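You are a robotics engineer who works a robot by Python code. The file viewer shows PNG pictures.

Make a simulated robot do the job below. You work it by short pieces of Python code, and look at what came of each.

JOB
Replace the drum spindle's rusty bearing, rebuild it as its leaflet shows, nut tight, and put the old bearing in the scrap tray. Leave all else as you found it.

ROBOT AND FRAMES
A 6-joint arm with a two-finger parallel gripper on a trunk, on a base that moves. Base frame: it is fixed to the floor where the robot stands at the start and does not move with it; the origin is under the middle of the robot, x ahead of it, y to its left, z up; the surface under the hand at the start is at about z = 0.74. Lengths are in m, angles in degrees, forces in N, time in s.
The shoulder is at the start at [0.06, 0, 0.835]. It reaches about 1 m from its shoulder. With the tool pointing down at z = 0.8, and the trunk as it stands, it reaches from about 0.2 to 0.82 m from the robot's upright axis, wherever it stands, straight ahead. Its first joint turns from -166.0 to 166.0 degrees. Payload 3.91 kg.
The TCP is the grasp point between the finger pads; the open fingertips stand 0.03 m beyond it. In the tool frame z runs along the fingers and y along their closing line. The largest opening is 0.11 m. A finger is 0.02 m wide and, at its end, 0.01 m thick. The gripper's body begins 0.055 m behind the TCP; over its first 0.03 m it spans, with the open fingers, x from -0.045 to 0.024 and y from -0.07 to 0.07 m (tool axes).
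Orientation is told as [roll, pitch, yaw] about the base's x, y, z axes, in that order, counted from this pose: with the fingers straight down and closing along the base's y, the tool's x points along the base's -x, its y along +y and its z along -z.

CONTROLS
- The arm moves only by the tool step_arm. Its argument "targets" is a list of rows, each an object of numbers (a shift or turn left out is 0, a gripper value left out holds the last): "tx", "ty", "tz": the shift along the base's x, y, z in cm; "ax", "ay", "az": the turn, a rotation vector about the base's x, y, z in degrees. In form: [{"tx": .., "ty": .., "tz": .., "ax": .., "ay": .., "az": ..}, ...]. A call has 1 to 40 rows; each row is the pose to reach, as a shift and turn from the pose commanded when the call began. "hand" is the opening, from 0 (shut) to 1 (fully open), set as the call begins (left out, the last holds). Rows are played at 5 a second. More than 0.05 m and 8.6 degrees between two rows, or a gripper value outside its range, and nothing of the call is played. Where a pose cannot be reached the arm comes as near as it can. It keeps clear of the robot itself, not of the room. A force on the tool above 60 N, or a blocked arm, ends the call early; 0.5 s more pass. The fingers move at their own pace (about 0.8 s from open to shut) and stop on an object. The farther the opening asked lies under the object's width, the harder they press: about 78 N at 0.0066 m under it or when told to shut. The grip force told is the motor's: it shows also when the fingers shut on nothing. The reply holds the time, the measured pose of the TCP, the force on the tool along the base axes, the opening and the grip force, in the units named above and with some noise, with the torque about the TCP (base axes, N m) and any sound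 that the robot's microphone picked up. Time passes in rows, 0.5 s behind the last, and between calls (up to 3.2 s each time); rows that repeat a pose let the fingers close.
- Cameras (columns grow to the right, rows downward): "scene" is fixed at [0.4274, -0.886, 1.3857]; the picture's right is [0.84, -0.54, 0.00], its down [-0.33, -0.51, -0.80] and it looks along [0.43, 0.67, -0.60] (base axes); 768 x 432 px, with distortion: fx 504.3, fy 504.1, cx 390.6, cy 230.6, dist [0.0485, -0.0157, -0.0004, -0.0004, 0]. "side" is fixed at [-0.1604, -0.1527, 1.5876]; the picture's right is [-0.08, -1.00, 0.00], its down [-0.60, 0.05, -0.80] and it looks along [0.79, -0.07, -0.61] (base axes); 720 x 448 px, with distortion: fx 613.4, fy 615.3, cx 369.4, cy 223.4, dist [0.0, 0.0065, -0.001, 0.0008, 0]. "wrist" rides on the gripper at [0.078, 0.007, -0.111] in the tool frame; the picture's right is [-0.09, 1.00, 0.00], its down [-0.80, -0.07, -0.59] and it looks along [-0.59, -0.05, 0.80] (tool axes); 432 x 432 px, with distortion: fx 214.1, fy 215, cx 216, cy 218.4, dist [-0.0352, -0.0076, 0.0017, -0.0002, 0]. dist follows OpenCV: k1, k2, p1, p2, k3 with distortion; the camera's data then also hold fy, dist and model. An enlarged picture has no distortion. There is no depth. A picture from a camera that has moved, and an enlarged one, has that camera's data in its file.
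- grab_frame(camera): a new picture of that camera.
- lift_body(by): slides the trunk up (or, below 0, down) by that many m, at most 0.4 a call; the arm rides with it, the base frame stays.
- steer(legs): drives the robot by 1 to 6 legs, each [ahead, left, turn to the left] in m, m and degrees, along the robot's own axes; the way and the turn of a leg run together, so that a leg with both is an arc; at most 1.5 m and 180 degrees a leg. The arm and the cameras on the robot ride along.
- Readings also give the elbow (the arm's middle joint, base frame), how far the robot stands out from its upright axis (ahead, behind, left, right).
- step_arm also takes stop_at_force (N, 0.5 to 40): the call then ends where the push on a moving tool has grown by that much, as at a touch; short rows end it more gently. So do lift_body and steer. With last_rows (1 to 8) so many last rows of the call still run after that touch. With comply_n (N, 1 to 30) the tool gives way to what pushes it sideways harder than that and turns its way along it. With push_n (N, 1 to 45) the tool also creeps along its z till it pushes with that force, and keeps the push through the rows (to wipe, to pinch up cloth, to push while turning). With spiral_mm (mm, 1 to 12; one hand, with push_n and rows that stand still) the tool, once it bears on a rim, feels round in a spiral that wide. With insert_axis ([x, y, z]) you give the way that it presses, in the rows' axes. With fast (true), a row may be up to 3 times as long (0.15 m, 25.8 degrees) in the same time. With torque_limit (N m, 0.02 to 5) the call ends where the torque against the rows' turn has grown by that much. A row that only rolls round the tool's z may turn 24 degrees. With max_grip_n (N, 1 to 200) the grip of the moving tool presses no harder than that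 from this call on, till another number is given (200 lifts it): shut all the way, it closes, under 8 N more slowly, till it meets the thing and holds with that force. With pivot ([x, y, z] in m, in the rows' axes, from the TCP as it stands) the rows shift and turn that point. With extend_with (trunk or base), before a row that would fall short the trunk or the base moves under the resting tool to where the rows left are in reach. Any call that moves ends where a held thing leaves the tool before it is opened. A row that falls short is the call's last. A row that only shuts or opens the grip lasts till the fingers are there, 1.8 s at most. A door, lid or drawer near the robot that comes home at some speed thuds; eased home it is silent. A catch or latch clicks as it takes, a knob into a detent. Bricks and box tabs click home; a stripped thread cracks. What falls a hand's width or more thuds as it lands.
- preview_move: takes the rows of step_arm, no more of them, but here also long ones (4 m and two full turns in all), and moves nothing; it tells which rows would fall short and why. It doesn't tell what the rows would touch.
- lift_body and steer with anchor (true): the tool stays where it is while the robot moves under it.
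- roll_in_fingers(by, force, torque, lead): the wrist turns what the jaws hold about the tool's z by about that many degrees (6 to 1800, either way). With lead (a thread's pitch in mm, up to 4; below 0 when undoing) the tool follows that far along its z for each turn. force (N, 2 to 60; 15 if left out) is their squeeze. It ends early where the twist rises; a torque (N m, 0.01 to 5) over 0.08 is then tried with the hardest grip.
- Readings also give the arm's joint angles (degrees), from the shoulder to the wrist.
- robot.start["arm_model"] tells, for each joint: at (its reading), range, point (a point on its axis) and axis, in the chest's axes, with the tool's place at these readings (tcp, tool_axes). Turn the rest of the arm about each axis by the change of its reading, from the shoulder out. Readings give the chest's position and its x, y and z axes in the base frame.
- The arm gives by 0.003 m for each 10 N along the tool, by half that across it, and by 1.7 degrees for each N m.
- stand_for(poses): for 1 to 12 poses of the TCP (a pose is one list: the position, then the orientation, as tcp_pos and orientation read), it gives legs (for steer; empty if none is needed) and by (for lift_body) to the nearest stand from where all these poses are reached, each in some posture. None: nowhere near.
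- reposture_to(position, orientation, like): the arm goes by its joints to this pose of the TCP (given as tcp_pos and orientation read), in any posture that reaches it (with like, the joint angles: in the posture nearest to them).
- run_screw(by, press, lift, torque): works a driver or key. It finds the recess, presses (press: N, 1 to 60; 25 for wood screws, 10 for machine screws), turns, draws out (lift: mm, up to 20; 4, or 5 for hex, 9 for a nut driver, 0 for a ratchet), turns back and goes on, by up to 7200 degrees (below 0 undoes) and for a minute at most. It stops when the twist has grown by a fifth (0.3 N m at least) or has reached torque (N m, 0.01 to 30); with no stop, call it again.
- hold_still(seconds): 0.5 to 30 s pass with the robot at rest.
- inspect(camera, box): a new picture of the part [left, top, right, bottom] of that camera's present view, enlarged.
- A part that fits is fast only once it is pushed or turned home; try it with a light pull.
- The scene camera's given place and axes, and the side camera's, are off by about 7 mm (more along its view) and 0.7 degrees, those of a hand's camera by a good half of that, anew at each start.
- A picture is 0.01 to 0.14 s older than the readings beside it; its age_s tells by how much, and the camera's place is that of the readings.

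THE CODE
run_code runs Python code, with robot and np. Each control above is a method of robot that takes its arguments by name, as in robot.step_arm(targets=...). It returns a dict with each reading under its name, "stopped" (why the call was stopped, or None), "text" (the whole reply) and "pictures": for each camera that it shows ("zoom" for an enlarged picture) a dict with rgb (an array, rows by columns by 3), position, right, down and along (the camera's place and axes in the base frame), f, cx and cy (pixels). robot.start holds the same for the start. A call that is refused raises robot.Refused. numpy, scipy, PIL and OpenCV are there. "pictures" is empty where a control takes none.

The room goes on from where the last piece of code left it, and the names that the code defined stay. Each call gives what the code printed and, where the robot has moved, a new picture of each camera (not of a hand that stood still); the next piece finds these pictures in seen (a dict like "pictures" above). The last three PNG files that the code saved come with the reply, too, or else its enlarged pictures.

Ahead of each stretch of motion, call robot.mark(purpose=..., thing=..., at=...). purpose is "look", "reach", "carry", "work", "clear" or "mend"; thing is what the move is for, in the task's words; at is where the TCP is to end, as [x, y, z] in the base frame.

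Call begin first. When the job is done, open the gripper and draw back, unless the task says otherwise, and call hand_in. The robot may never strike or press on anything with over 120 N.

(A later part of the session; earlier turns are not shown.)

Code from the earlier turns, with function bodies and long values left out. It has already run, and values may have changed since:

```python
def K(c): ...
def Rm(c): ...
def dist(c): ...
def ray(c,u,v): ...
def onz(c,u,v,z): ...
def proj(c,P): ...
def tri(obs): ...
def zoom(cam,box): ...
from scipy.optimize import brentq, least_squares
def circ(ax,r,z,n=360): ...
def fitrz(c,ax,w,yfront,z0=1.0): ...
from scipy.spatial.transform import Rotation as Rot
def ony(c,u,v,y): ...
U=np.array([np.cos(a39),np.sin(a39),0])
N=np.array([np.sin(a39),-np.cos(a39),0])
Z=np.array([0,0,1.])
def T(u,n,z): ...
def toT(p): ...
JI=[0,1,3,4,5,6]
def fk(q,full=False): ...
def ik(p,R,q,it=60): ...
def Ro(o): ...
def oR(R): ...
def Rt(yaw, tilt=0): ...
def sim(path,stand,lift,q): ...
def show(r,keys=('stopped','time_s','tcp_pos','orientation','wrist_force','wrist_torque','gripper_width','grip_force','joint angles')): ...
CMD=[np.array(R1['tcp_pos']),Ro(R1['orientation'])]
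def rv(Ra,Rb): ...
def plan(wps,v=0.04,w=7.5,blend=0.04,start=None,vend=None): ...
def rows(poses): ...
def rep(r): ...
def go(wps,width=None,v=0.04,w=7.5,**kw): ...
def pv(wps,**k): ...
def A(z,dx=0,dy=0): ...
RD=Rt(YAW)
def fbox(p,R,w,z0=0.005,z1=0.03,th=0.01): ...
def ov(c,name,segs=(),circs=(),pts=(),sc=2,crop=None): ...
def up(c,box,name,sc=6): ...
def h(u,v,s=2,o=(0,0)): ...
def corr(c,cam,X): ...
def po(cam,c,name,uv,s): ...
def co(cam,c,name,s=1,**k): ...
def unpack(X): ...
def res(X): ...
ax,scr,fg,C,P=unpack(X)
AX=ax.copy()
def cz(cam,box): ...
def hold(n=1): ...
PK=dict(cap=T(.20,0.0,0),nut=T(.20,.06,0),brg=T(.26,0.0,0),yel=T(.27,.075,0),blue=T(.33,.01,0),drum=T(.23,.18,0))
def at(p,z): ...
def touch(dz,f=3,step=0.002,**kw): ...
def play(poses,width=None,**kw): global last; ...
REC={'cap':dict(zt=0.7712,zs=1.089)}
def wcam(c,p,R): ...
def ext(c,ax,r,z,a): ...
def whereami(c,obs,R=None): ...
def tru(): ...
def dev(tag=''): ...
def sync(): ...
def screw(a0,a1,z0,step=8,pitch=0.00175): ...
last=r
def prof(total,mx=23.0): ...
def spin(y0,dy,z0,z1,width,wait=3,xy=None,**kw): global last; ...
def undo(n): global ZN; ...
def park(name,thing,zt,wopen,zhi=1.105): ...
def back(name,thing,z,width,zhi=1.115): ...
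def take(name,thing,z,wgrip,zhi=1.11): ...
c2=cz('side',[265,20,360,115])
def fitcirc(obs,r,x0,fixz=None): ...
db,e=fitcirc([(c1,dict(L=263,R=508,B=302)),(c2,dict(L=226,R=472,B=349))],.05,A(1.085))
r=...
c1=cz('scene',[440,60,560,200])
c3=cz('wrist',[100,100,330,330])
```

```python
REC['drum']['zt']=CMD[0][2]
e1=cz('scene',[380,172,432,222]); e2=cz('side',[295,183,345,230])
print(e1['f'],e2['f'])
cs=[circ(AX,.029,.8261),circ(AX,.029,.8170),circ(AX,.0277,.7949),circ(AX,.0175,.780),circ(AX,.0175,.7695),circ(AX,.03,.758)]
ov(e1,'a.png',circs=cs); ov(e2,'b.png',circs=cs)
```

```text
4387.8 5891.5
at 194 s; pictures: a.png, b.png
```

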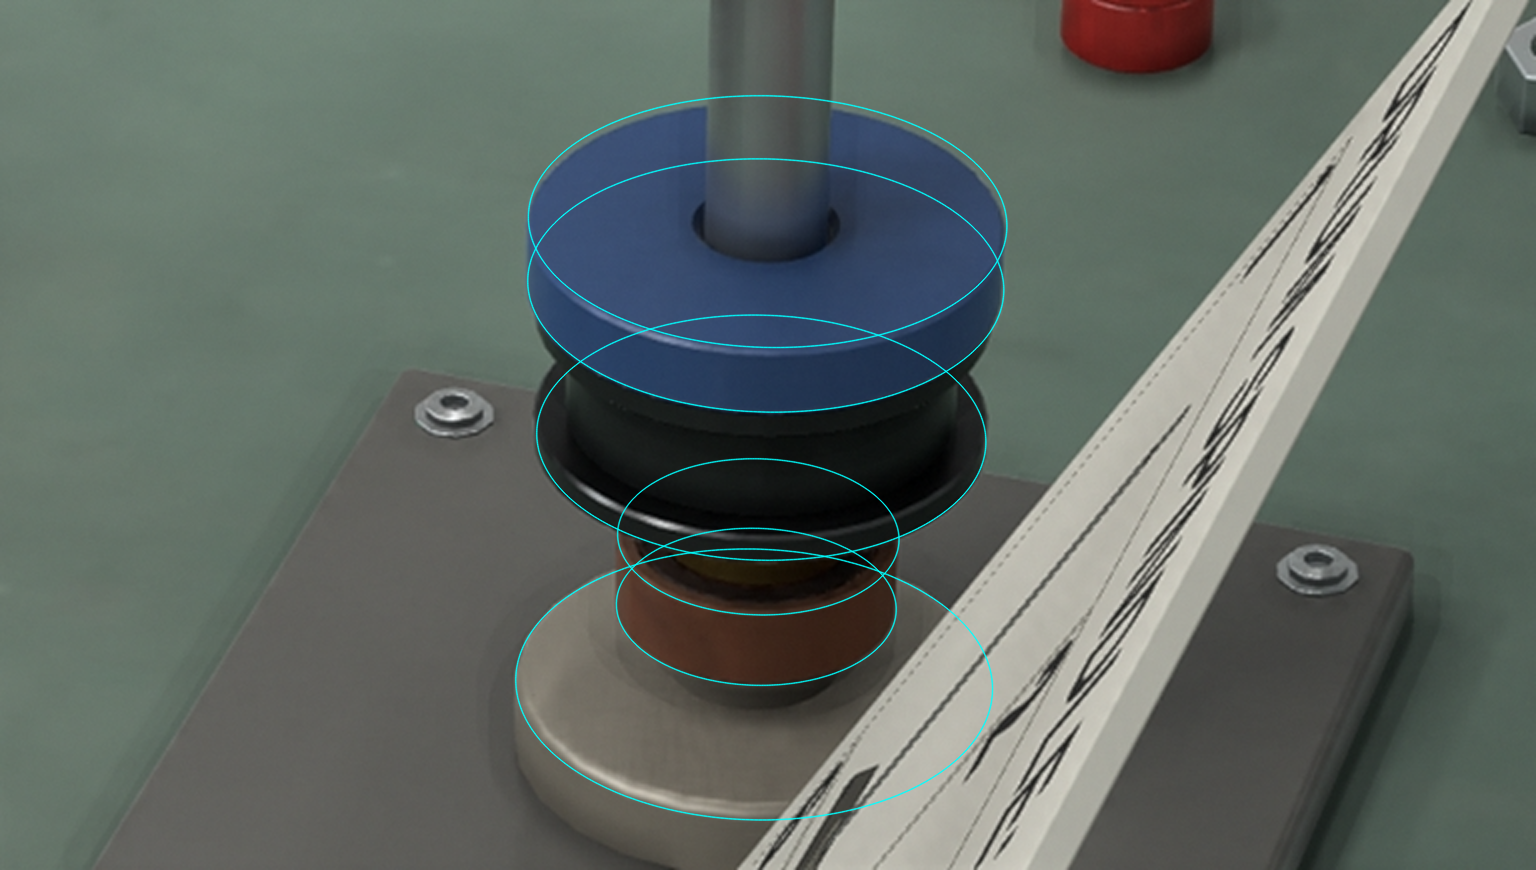

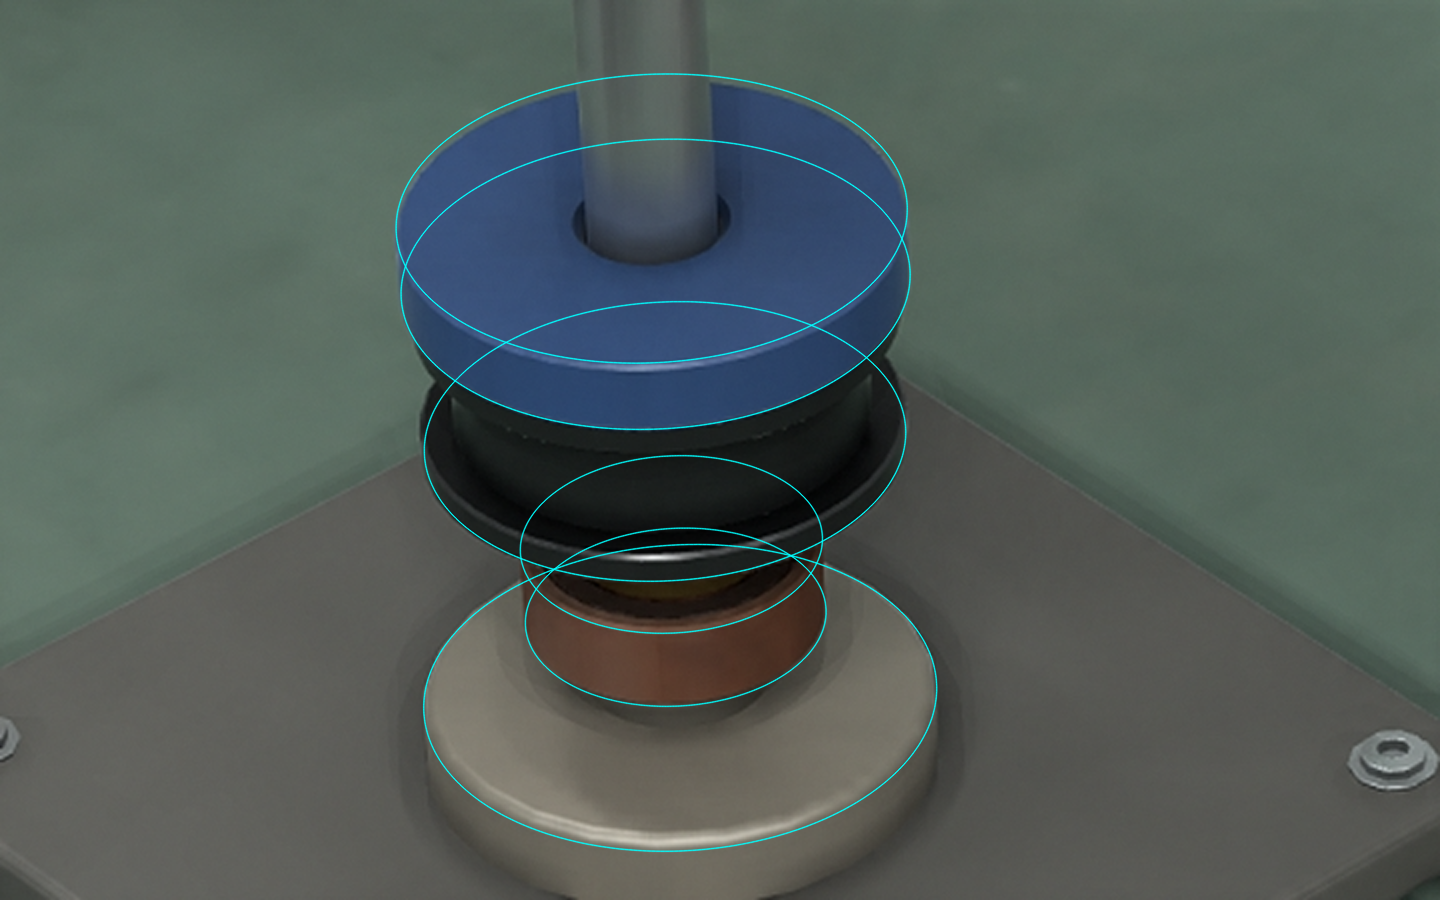

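```python
TH=50; RT=Rt(39,TH)
def G(p,zc): return np.array([p[0],p[1],zc])+U*0.0158+Z*0.0266
NB=P['nb'] if isinstance(P,dict) else None
PK.update(blue2=T(.12,-.12,0),pul=T(.20,-.12,0),spa=T(.27,-.12,0),old=T(-.285,-.13,0),new=at(NB,0))
print(toT(NB))
Rb=np.array(last['chest axes']).T; Ob=np.array(last['chest position'])
if abs(Rb[1,0]+0.784)>0.01: Rb=Rb.T
print(Rb)
def obst():
    sh=np.c_[np.tile(AX,(30,1)),np.linspace(.75,1.069,30)]
    dr=np.concatenate([circ(PK['drum'],.05,z,24) for z in np.linspace(.745,.929,8)])
    a,b,c=np.array([.7879,-.2379,.742]),np.array([.4513,-.4942,.742]),np.array([.8778,-.3605,1.004])
    lf=np.array([a+s*(b-a)+t*(c-a) for s in np.linspace(0,1,30) for t in np.linspace(0,1,24)])
    return dict(shaft=sh,drum=dr,leaf=lf)
OB=obst()
def check(poses,q=None,verbose=False):
    q=np.array(last['joint angles'])[JI] if q is None else q
    mn={}; qs=[]
    hb=np.array([[x,y,z] for x in (-.045,0,.024) for y in np.linspace(-.08,.08,7) for z in (-.055,-.085,-.11)]+[[.088,y,-.104] for y in (-.005,.02)]+[[.102,y,-.123] for y in (-.005,.02)]+[[.095,0,-.14]])
    for p,R in poses:
        q,e,s=ik(Rb.T@(p-Ob),Rb.T@R,q); qs.append(q)
        _,_,pts,axs=fk(q,True); W=pts@Rb.T+Ob; aw=axs@Rb.T
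        wf=W[3]+aw[3]*((W[4]-W[3])@aw[3]); wc=p-R[:,2]*0.205
        L=np.r_[np.linspace(W[3]-0.12*aw[3],wf,15),np.linspace(wf,wc,4),np.linspace(wc,p-R[:,2]*.12,4),np.linspace(W[1],W[2],10)]
        H=p+hb@R.T
        for n,o in OB.items():
            mn['arm-'+n]=min(mn.get('arm-'+n,9),np.linalg.norm(L[:,None]-o[None],axis=2).min()-0.05)
            mn['hand-'+n]=min(mn.get('hand-'+n,9),np.linalg.norm(H[:,None]-o[None],axis=2).min())
        mn['arm-table']=min(mn.get('arm-table',9),L[:,2].min()-.05-.741); mn['hand-table']=min(mn.get('hand-table',9),H[:,2].min()-.741)
    qs=np.array(qs); print({k:round(float(v),3) for k,v in mn.items()},'\n   q end',np.round(q),'min',np.round(qs.min(0)),'max',np.round(qs.max(0)),'maxstep',np.round(np.abs(np.diff(qs,axis=0)).max(),1)); return q
pd=PK['drum']
W1_=[(at(pd,0.99),RD,0.025),(G(T(.10,0.0,0),0.93),RT),(G(T(.035,0,0),0.845),RT,0.03)]
ps=plan(W1_); q=check(ps); st=list(ps[-1])
for w in ([(G(AX,.818),RT)],[(G(AX,1.08),RT)],[(G(PK['spa'],1.07),RT),(G(PK['spa'],.742),RT)],[(G(T(.035,0,0),.82),RT),(G(AX,.77),RT)],[(G(AX,1.08),RT)],[(G(T(-.05,-.15,0),1.07),RT),(G(PK['old'],.85),RT),(G(PK['old'],.742),RT)],[(G(PK['old'],.77),RT),(G(PK['new'],.77),RT),(G(PK['new'],.742),RT)]):
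    ps=plan(w,start=st); q=check(ps,q); st=list(ps[-1])
pv(W1_)
```

```text
[-0.3667 -0.1182  0.751 ]
[[ 0.6207  0.784   0.0024]
 [-0.784   0.6207 -0.0012]
 [-0.0025 -0.0011  1.    ]]
{'arm-shaft': 0.093, 'hand-shaft': 0.074, 'arm-drum': 0.091, 'hand-drum': 0.052, 'arm-leaf': 0.299, 'hand-leaf': 0.275, 'arm-table': 0.158, 'hand-table': 0.131} 
   q end [-30.  58. 102. -49.  62. -20.] min [-37.  49.  58. -49.  62. -36.] max [-26.  58. 102.   0.  74. -20.] maxstep 5.1
{'arm-shaft': 0.058, 'hand-shaft': 0.039, 'arm-drum': 0.096, 'hand-drum': 0.075, 'arm-leaf': 0.262, 'hand-leaf': 0.239, 'arm-table': 0.131, 'hand-table': 0.104} 
   q end [-26.  61. 104. -55.  57. -16.] min [-29.  59. 102. -55.  57. -19.] max [-26.  61. 104. -51.  60. -16.] maxstep 3.3
{'arm-shaft': 0.058, 'hand-shaft': 0.039, 'arm-drum': 0.101, 'hand-drum': 0.093, 'arm-leaf': 0.263, 'hand-leaf': 0.239, 'arm-table': 0.141, 'hand-table': 0.115} 
   q end [-27.  30.  99. -44.  81. -44.] min [-27.  30.  99. -55.  58. -44.] max [-26.  60. 105. -44.  81. -17.] maxstep 4.8
{'arm-shaft': 0.115, 'hand-shaft': 0.1, 'arm-drum': 0.235, 'hand-drum': 0.185, 'arm-leaf': 0.338, 'hand-leaf': 0.301, 'arm-table': 0.055, 'hand-table': 0.028} 
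   q end [-62.  74.  83. -23.  71. -12.] min [-62.  30.  83. -43.  71. -44.] max [-28.  74.  99. -22. 101. -12.] maxstep 5.1
{'arm-shaft': 0.058, 'hand-shaft': 0.04, 'arm-drum': 0.087, 'hand-drum': 0.07, 'arm-leaf': 0.256, 'hand-leaf': 0.238, 'arm-table': 0.058, 'hand-table': 0.032} 
   q end [-25.  68. 102. -58.  55. -11.] min [-61.  63.  84. -58.  55. -16.] max [-25.  73. 102. -24.  70. -11.] maxstep 4.6
{'arm-shaft': 0.058, 'hand-shaft': 0.039, 'arm-drum': 0.09, 'hand-drum': 0.092, 'arm-leaf': 0.257, 'hand-leaf': 0.238, 'arm-table': 0.094, 'hand-table': 0.068} 
   q end [-27.  30.  99. -44.  81. -44.] min [-27.  30.  99. -58.  55. -44.] max [-25.  66. 105. -44.  81. -12.] maxstep 5.1
{'arm-shaft': 0.092, 'hand-shaft': 0.063, 'arm-drum': 0.261, 'hand-drum': 0.223, 'arm-leaf': 0.095, 'hand-leaf': 0.037, 'arm-table': 0.055, 'hand-table': 0.028} 
   q end [  30.   72.  120. -129.   57.   13.] min [ -30.   16.  101. -129.   49.  -44.] max [ 30.  72. 135. -43.  81.  13.] maxstep 12.5
{'arm-shaft': 0.122, 'hand-shaft': 0.164, 'arm-drum': 0.362, 'hand-drum': 0.4, 'arm-leaf': 0.082, 'hand-leaf': 0.025, 'arm-table': 0.055, 'hand-table': 0.028} 
   q end [  41.   71.  112. -134.   52.    3.] min [  30.   67.  112. -134.   52.    3.] max [  41.   71.  121. -128.   57.   12.] maxstep 3.9
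16 every row is in reach
at 194 s; pictures: scene, wrist, side
```

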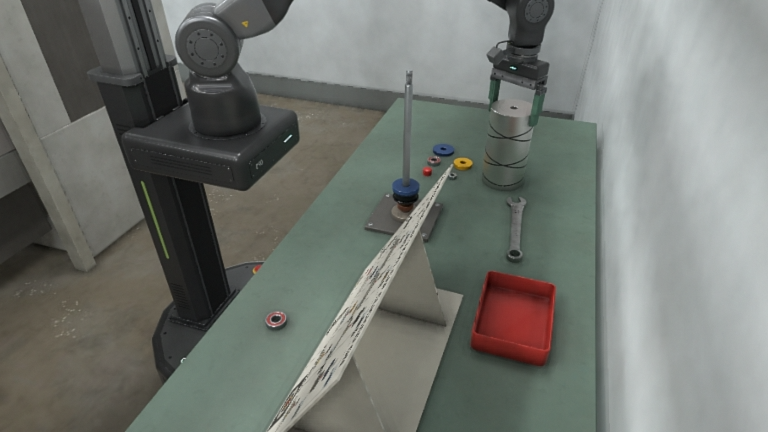

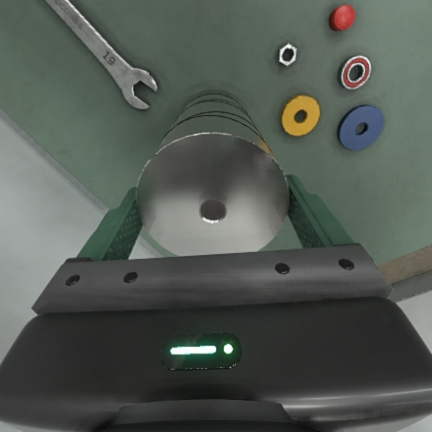

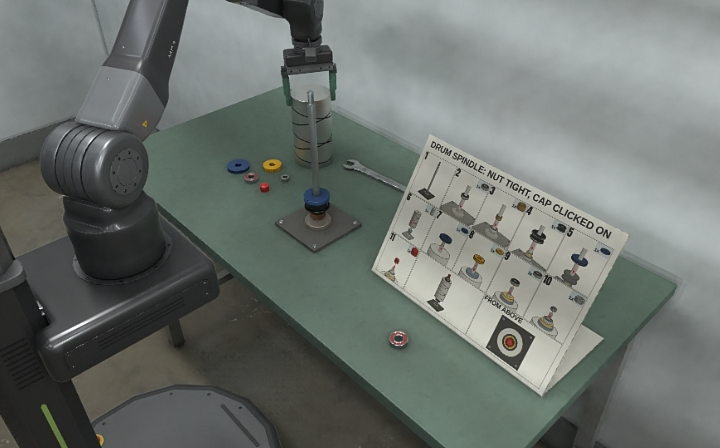

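```python
robot.mark(purpose='clear',thing='drum',at=at(pd,1.0).tolist())
r=play([(CMD[0]-Z*0.001,RD)]*3,width=0.11)
REC['drum']['view']=cz('wrist',[100,100,330,330])
robot.mark(purpose='reach',thing='lower blue disc',at=G(AX,.818).tolist())
r=go([(at(pd,0.975),RD,0.02),(at(pd,1.0),RD),(G(T(.10,0.0,0),0.93),RT),(G(T(.025,0,0),0.845),RT,0.03)]); dev()
c1=cz('scene',[370,110,490,225]); c2=cz('side',[240,120,350,230]); c3=cz('wrist',[120,80,300,260])
```

```text
t=194.5 p=[1.2446, -0.1298, 0.9326] o=[-0.2, 0.0, 10.8] F=[0.0, -1.1, 1.0] M=[0.0, -0.01, -0.01] w=0.11 g=0.1 err(mm)=[ 0.6  0.8 -0.2]  {'mean force': [0.35, -0.21, -0.32]}
t=198.7 p=[0.9844, -0.1083, 0.8705] o=[0.0, 49.7, 39.0] F=[0.5, -0.8, -0.9] M=[0.01, -0.04, 0.02] w=0.11 g=0.1 err(mm)=[ 0.7  1.5 -1.1]  
 true [ 0.9864 -0.108   0.8702] true-cmd mm [ 2.75  1.81 -1.43] deg [ 0.25 -0.16  0.05]
at 199 s; pictures: scene, wrist, side, 175_zoom.png, 176_zoom.png, 177_zoom.png
```

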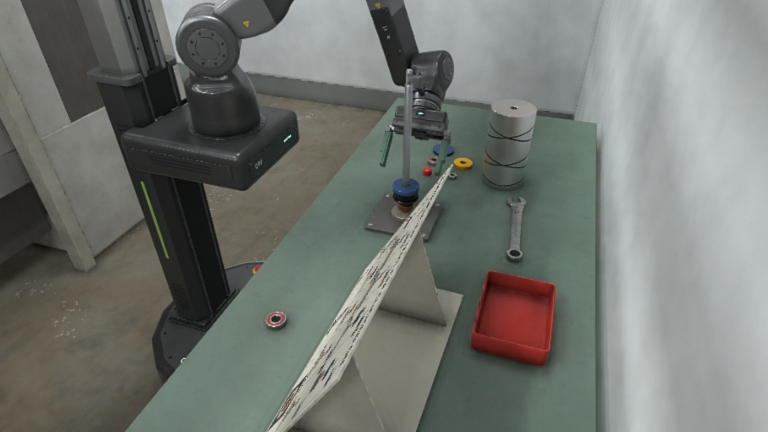

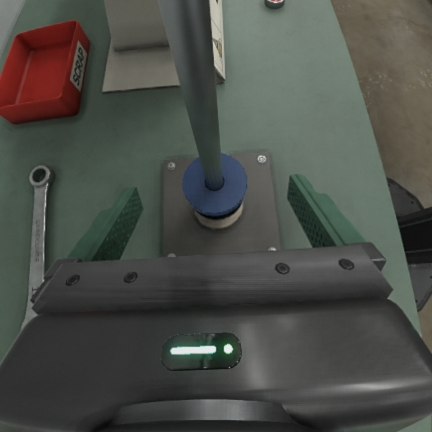

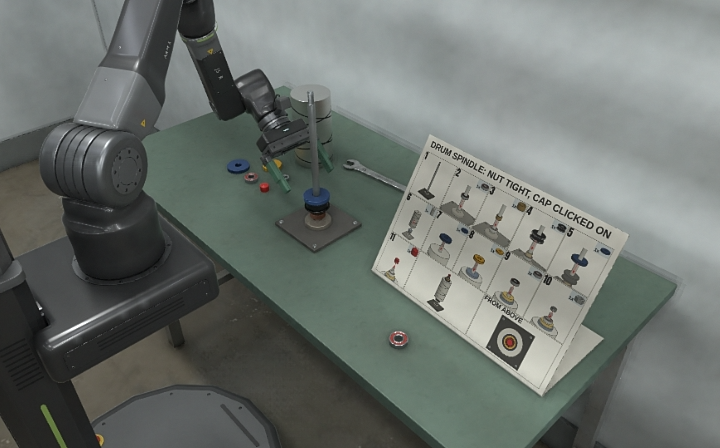

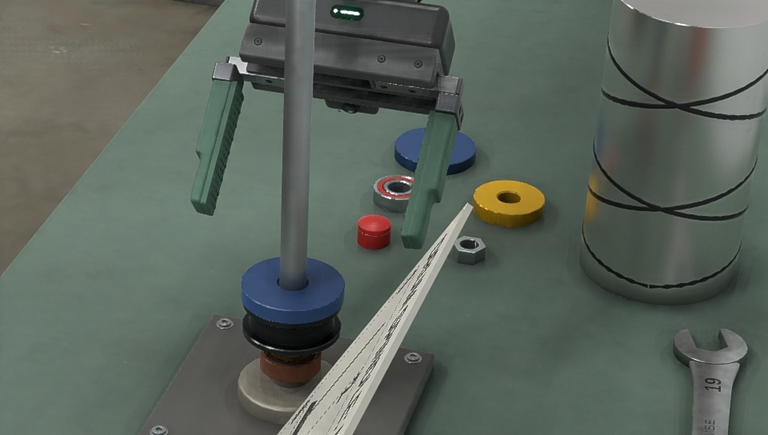

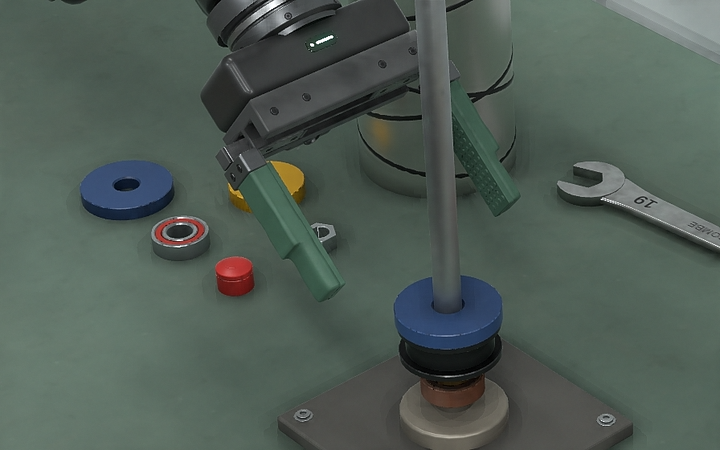

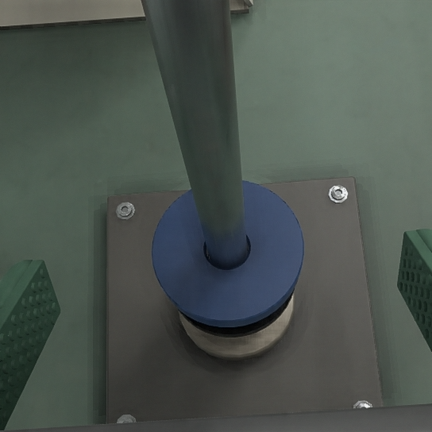

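```python
LM=dict(P)
def pose_from(c,pts=(),obs=(),rot=True):
    def f(x):
        cc=wcam(c,CMD[0]+x[:3],Rot.from_rotvec(x[3:]).as_matrix()@CMD[1]); o=[]
        for Pw,uv in pts: o+=list(proj(cc,Pw)[0]-uv)
        o+=[ext(cc,AX,r,z,a)-v for (r,z),d in obs for a,v in d.items()]
        return np.r_[o,x[3:]/np.radians(.2),x[:3]/.003]
    s=least_squares(f,np.zeros(6),x_scale=.01); d=s.x[:3]
    print('true-cmd mm xyz',np.round(d*1000,2),'unz',np.round(np.array([d@U,d@N,d[2]])*1000,2),'deg',np.round(np.degrees(s.x[3:]),2),'res',np.round(s.fun[:-6],1)); return s.x
x=pose_from(c3,[(LM['smp'],(125.5,210)),(LM['smm'],(338,193))],[((.029,.8255),dict(L=152,R=304,B=320))])
ov(c1,'a.png',fbox(CMD[0],CMD[1],.11+.0016),crop=(130,60,520,400)); ov(c2,'b.png',fbox(CMD[0],CMD[1],.11+.0016),crop=(220,80,600,420))
```

```text
true-cmd mm xyz [ 2.65  1.51 -0.41] unz [ 3.    0.5  -0.41] deg [0.04 0.07 0.02] res [ 0.3  0.2  0.2 -0.6 -0.  -0.3  0.4]
at 199 s; pictures: a.png, b.png
```

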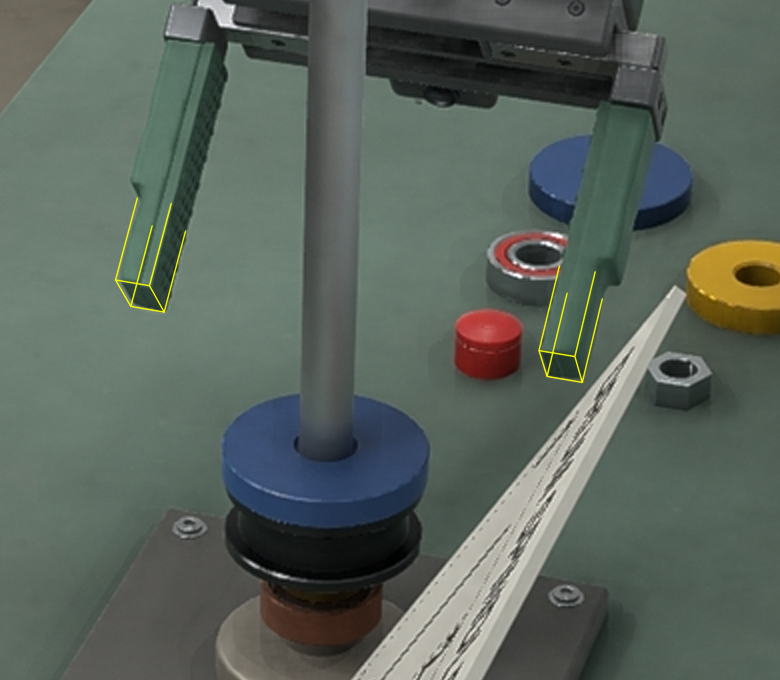

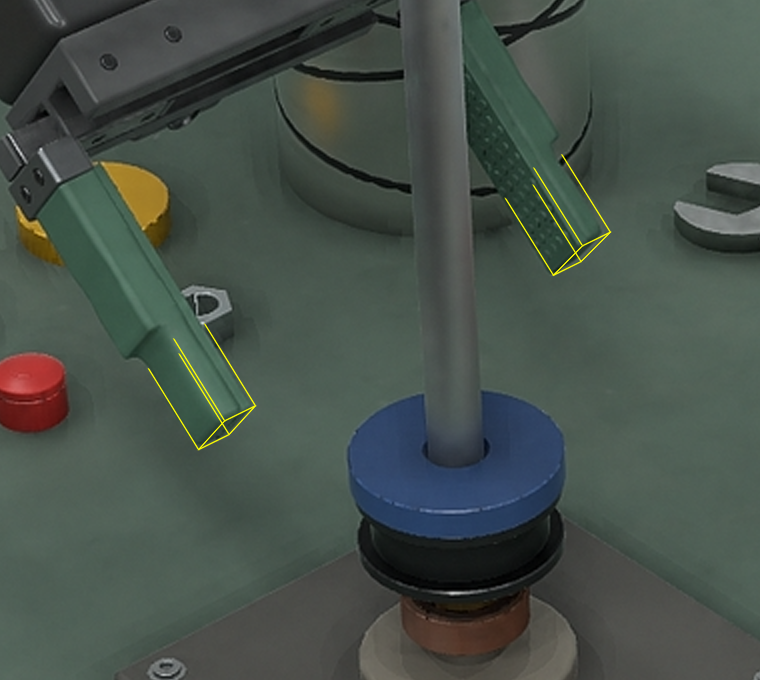

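```python
SH=np.zeros(3)
def shift(u=0,n=0,z=0):
    global SH
    d=(u*U+n*N+z*Z)/1000; CMD[0]=CMD[0]+d; SH=SH+d
shift(1.2,0,-0.7)
r=go([(G(AX,.8182),RT,0.015)],width=0.074); dev()
c1=cz('scene',[378,160,442,215]); c2=cz('side',[285,170,345,225]); c3=cz('wrist',[140,120,290,270])
ov(c1,'a.png',fbox(CMD[0],CMD[1],.074+.0016)); ov(c2,'b.png',fbox(CMD[0],CMD[1],.074+.0016)); ov(wcam(c3,*CMD),'c.png',fbox(CMD[0],CMD[1],.074+.0016),[circ(AX,.029,.8255)])
```

```text
t=200.1 p=[0.9643, -0.1258, 0.8449] o=[0.1, 49.8, 39.2] F=[0.0, 0.0, 0.0] M=[-0.01, 0.01, 0.0] w=0.0739 g=0.2 err(mm)=[ 0.  -0.3  0.1]  
 true [ 0.9636 -0.125   0.8439] true-cmd mm [-0.63  0.54 -0.86] deg [ 0.2  -0.02  0.04]
at 200 s; pictures: scene, wrist, side, a.png, b.png, c.png
```

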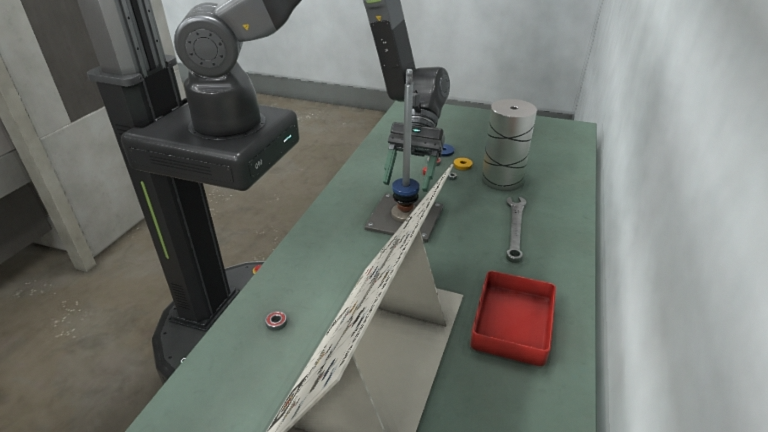

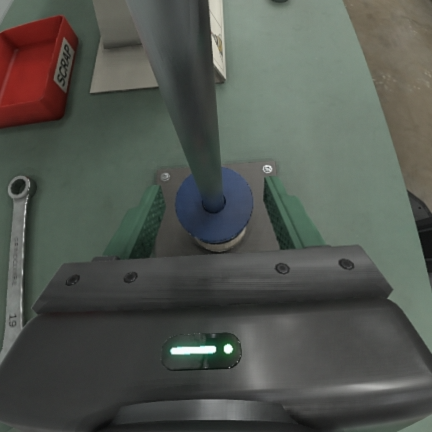

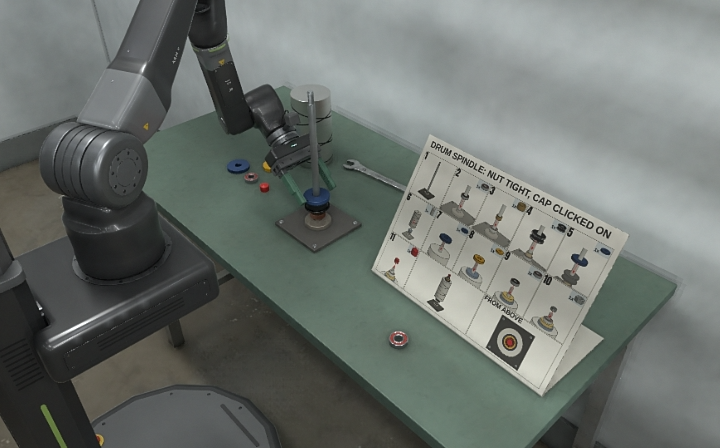

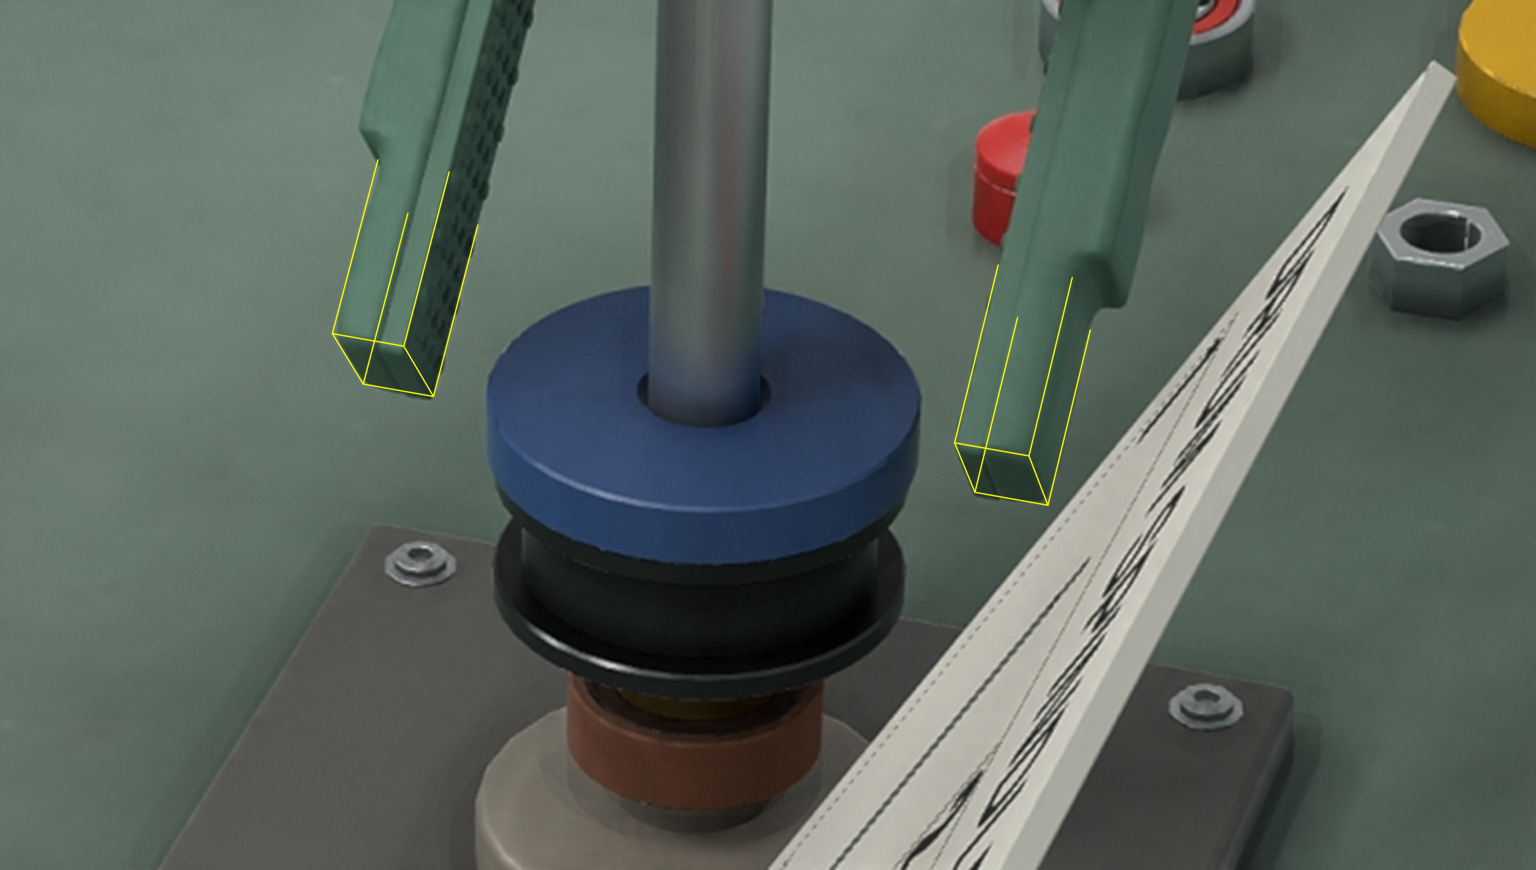

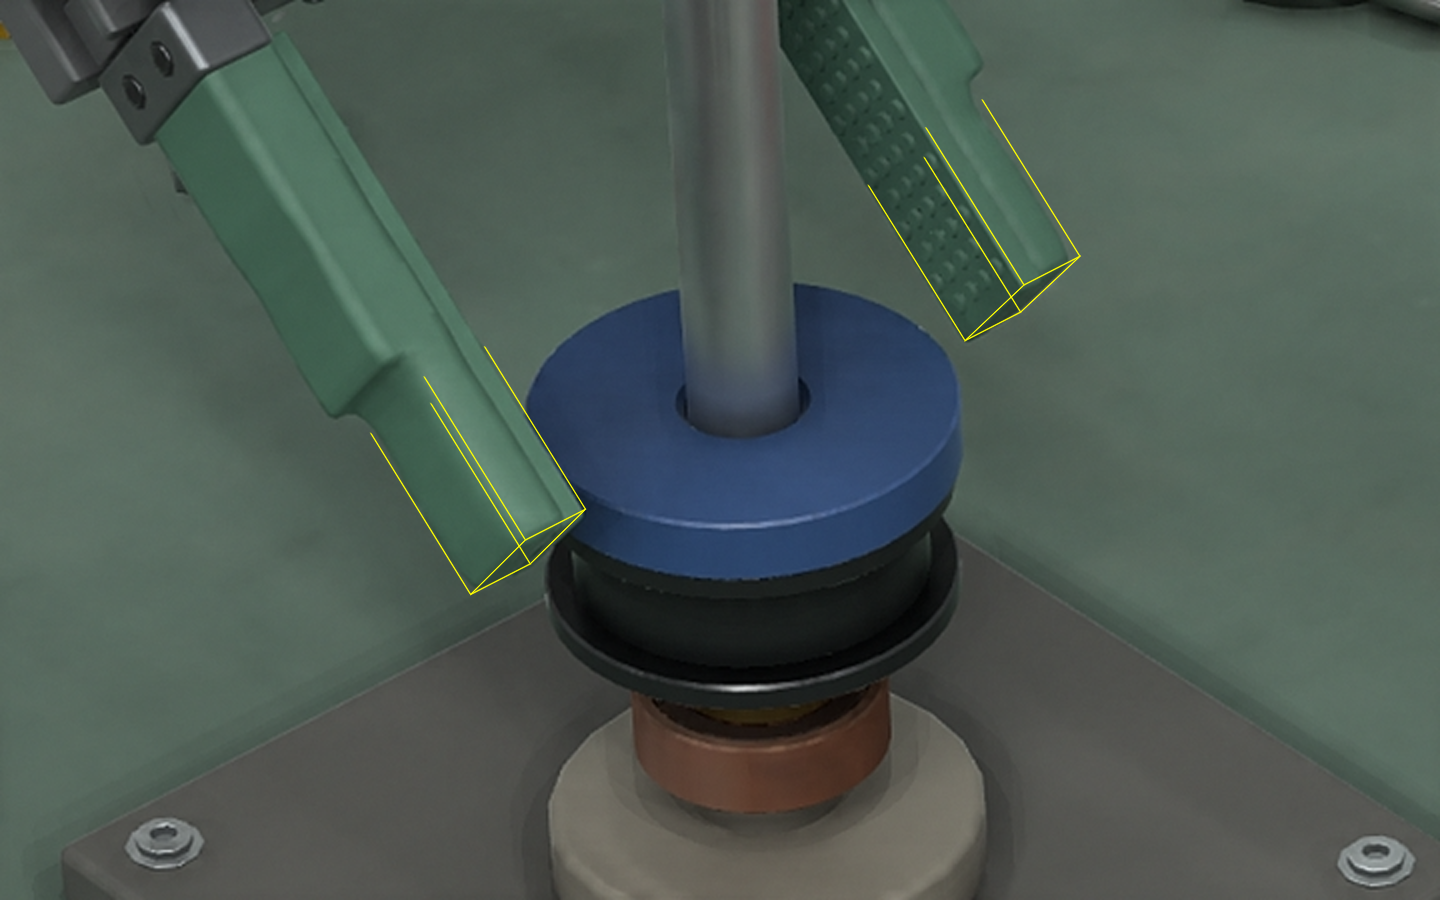

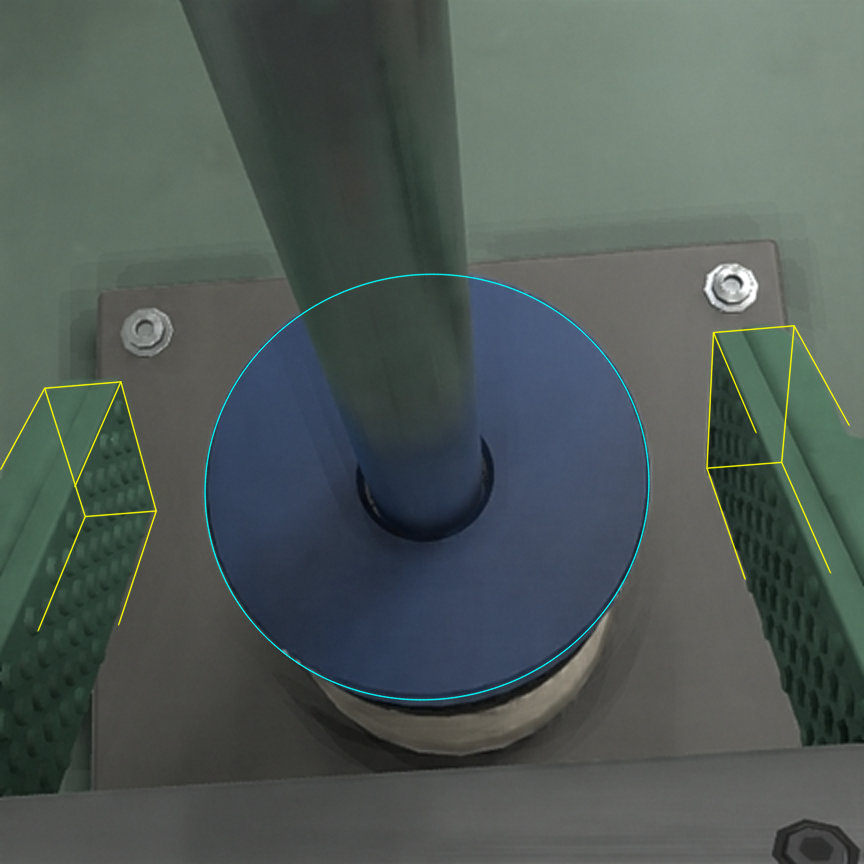

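```python
WB=[140,120,290,270]
def take2(name,thing,zc,wgrip,**kw):
    r=play(hold(3),width=wgrip,**kw)
    REC.setdefault(name,{})['zs']=zc; REC[name]['on']=cz('wrist',WB)
    if np.abs(r['wrist_force']).max()>7: print('loaded'); return False
    robot.mark(purpose='carry',thing=thing,at=G(AX,1.082).tolist())
    r=go([(G(AX,zc+0.012),RT,0.004)])
    if np.abs(r['wrist_force']).max()>5: print('loaded'); return False
    r=go([(G(AX,1.082),RT,0.024)])
    REC[name]['held']=cz('wrist',WB); return not r['stopped']
ok=take2('blue2','lower blue disc',.8182,0.0535); dev()
c1=cz('scene',[375,35,445,105]); c2=cz('side',[280,60,340,120])
```

```text
t=201.3 p=[0.9635, -0.1261, 0.8442] o=[0.2, 49.9, 39.2] F=[-0.1, 0.7, 0.0] M=[0.0, -0.03, -0.01] w=0.0566 g=38.3 err(mm)=[-0.8 -0.6 -0.6]  {'mean force': [0.36, 0.07, 0.12]}
t=202.6 p=[0.9636, -0.1251, 0.8574] o=[0.2, 49.9, 39.2] F=[0.6, 0.3, -0.2] M=[-0.01, 0.02, 0.03] w=0.0566 g=37.5 err(mm)=[-0.7  0.4  0.6]  
t=205.5 p=[0.9638, -0.127, 1.1108] o=[0.2, 49.9, 39.2] F=[0.0, 0.8, -0.4] M=[-0.03, 0.0, 0.02] w=0.0566 g=37.6 err(mm)=[-0.5 -1.5  2.2]  
 true [ 0.9641 -0.1268  1.1098] true-cmd mm [-0.15 -1.24  1.22] deg [0.3  0.03 0.05]
at 206 s; pictures: scene, wrist, side, 189_zoom.png, 191_zoom.png, 192_zoom.png
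```

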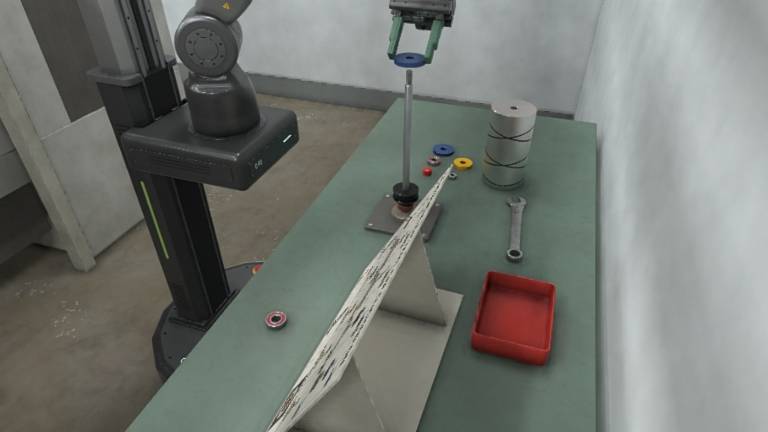

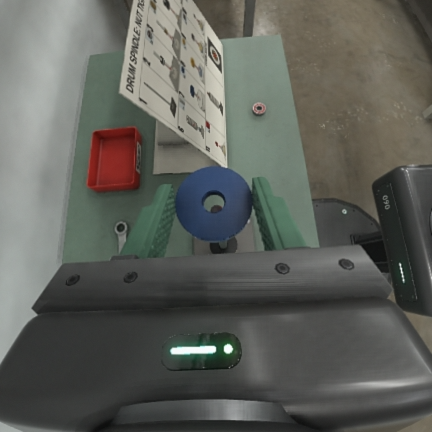

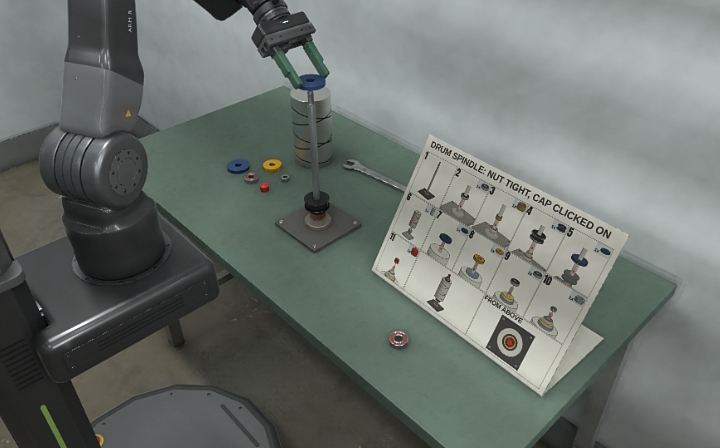

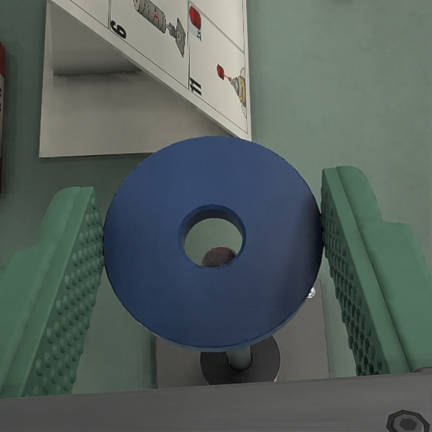

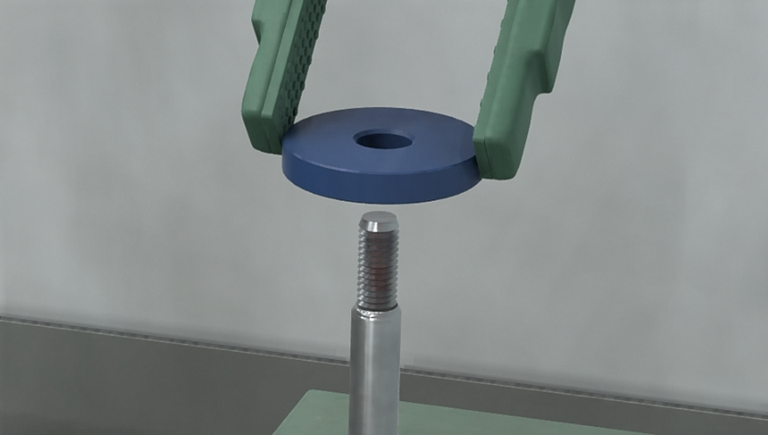

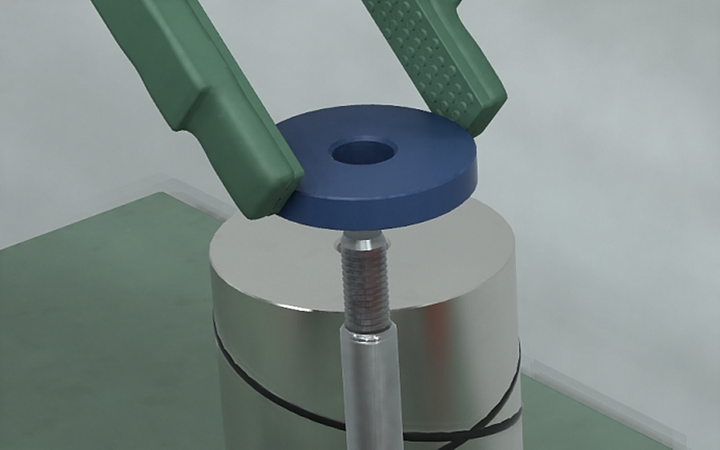

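```python
pp,e=tri([(c1,384,139),(c2,364,151)]); print(pp,e,(pp[:2]-AX)*1000, 'u,n',toT(pp)[:2]*1000)
def park2(name,thing,zc,wopen,via=None):
    p=PK[name]
    robot.mark(purpose='carry',thing=thing,at=G(p,zc).tolist())
    mid=via or [(G((np.array(p[:2])-AX)/np.linalg.norm(p[:2]-AX)*0.07+AX,1.08),RT),(G(p,0.90),RT)]
    w=mid+[(G(p,zc+0.03),RT),(G(p,zc+0.005),RT,0.02)]
    check(plan(w)); r=go(w); r=touch(-0.010)
    REC[name]['zt']=CMD[0][2]-0.0266; REC[name]['view']=cz('wrist',WB); dev()
    if not r['stopped']: print('no touch'); return False
    robot.mark(purpose='clear',thing=thing,at=CMD[0].tolist())
    play(hold(1),width=wopen); REC[name]['rel']=cz('wrist',WB); return True
def toshaft(thing,zc,width):
    robot.mark(purpose='reach',thing=thing,at=G(AX,zc).tolist())
    p=CMD[0]-U*0.0158-Z*0.0266
    w=[(G(p,p[2]+0.035),RT,0.02),(G(p,zc+0.035),RT),(G(T(0.07,0,0),zc+0.035),RT),(G(T(0.02,0,0),zc+0.012),RT,0.025),(G(AX,zc),RT,0.012)]
    check(plan(w)); return go(w,width=width)
if park2('blue2','lower blue disc',0.742,0.074):
    toshaft('pulley',0.7957,0.074); dev()
c1=cz('scene',[378,165,442,220]); c2=cz('side',[285,175,345,230]); c3=cz('wrist',WB)
ov(c1,'a.png',fbox(CMD[0],CMD[1],.074+.0016),sc=1); ov(c2,'b.png',fbox(CMD[0],CMD[1],.074+.0016),sc=1); ov(wcam(c3,*CMD),'c.png',fbox(CMD[0],CMD[1],.074+.0016),[circ(AX,.028,.817)])
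```

```text
[ 0.9515 -0.1371  1.0913] [5.593262917365133e-05, 5.593262917351258e-05] [-0.5024 -1.6442] u,n [-1.4252  0.9616]
{'arm-shaft': 0.115, 'hand-shaft': 0.101, 'arm-drum': 0.2, 'hand-drum': 0.163, 'arm-leaf': 0.339, 'hand-leaf': 0.302, 'arm-table': 0.06, 'hand-table': 0.033} 
   q end [-50.  70. 105. -38.  53.  -4.] min [-51.  28. 100. -43.  53. -43.] max [-29.  70. 110. -33.  84.  -4.] maxstep 5.9
t=208.5 p=[0.9793, 0.043, 0.7735] o=[0.1, 49.9, 39.1] F=[-0.3, -0.7, -0.9] M=[0.01, 0.03, -0.02] w=0.0566 g=38.4 err(mm)=[-2.7 -0.2 -0.1]  
t=210.0 p=[0.9811, 0.043, 0.7681] o=[0.2, 49.9, 39.2] F=[0.1, 0.0, -0.6] M=[0.01, 0.0, -0.02] w=0.0566 g=38.3 err(mm)=[-0.9 -0.2  0. ] STOP:stopped in row 5: the force on the tool changed by as much as was asked; the commanded pose now lies on the row's line, as far along as the tool got 
 true [0.9823 0.044  0.7676] true-cmd mm [ 0.26  0.75 -0.53] deg [0.2  0.05 0.06]
t=210.8 p=[0.9816, 0.0431, 0.7674] o=[0.3, 49.9, 39.3] F=[1.4, 0.7, 0.0] M=[0.02, 0.02, 0.0] w=0.0734 g=0.2 err(mm)=[-0.4 -0.1 -0.7]  {'mean force': [-0.32, -0.39, -0.17]}
{'arm-shaft': 0.058, 'hand-shaft': 0.039, 'arm-drum': 0.087, 'hand-drum': 0.062, 'arm-leaf': 0.259, 'hand-leaf': 0.238, 'arm-table': 0.06, 'hand-table': 0.034} 
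   q end [-25.  64. 103. -57.  56. -14.] min [-50.  59.  99. -57.  53. -19.] max [-25.  70. 108. -36.  63.  -4.] maxstep 4.8
t=213.7 p=[0.9628, -0.1268, 0.8244] o=[0.3, 49.9, 39.3] F=[-0.6, -0.6, -0.2] M=[-0.04, -0.02, -0.01] w=0.0734 g=0.1 err(mm)=[-1.5 -1.3  2.1]  
 true [ 0.9638 -0.1258  0.8235] true-cmd mm [-0.46 -0.27  1.22] deg [0.28 0.03 0.03]
at 214 s; pictures: scene, wrist, side, a.png, b.png, c.png
```

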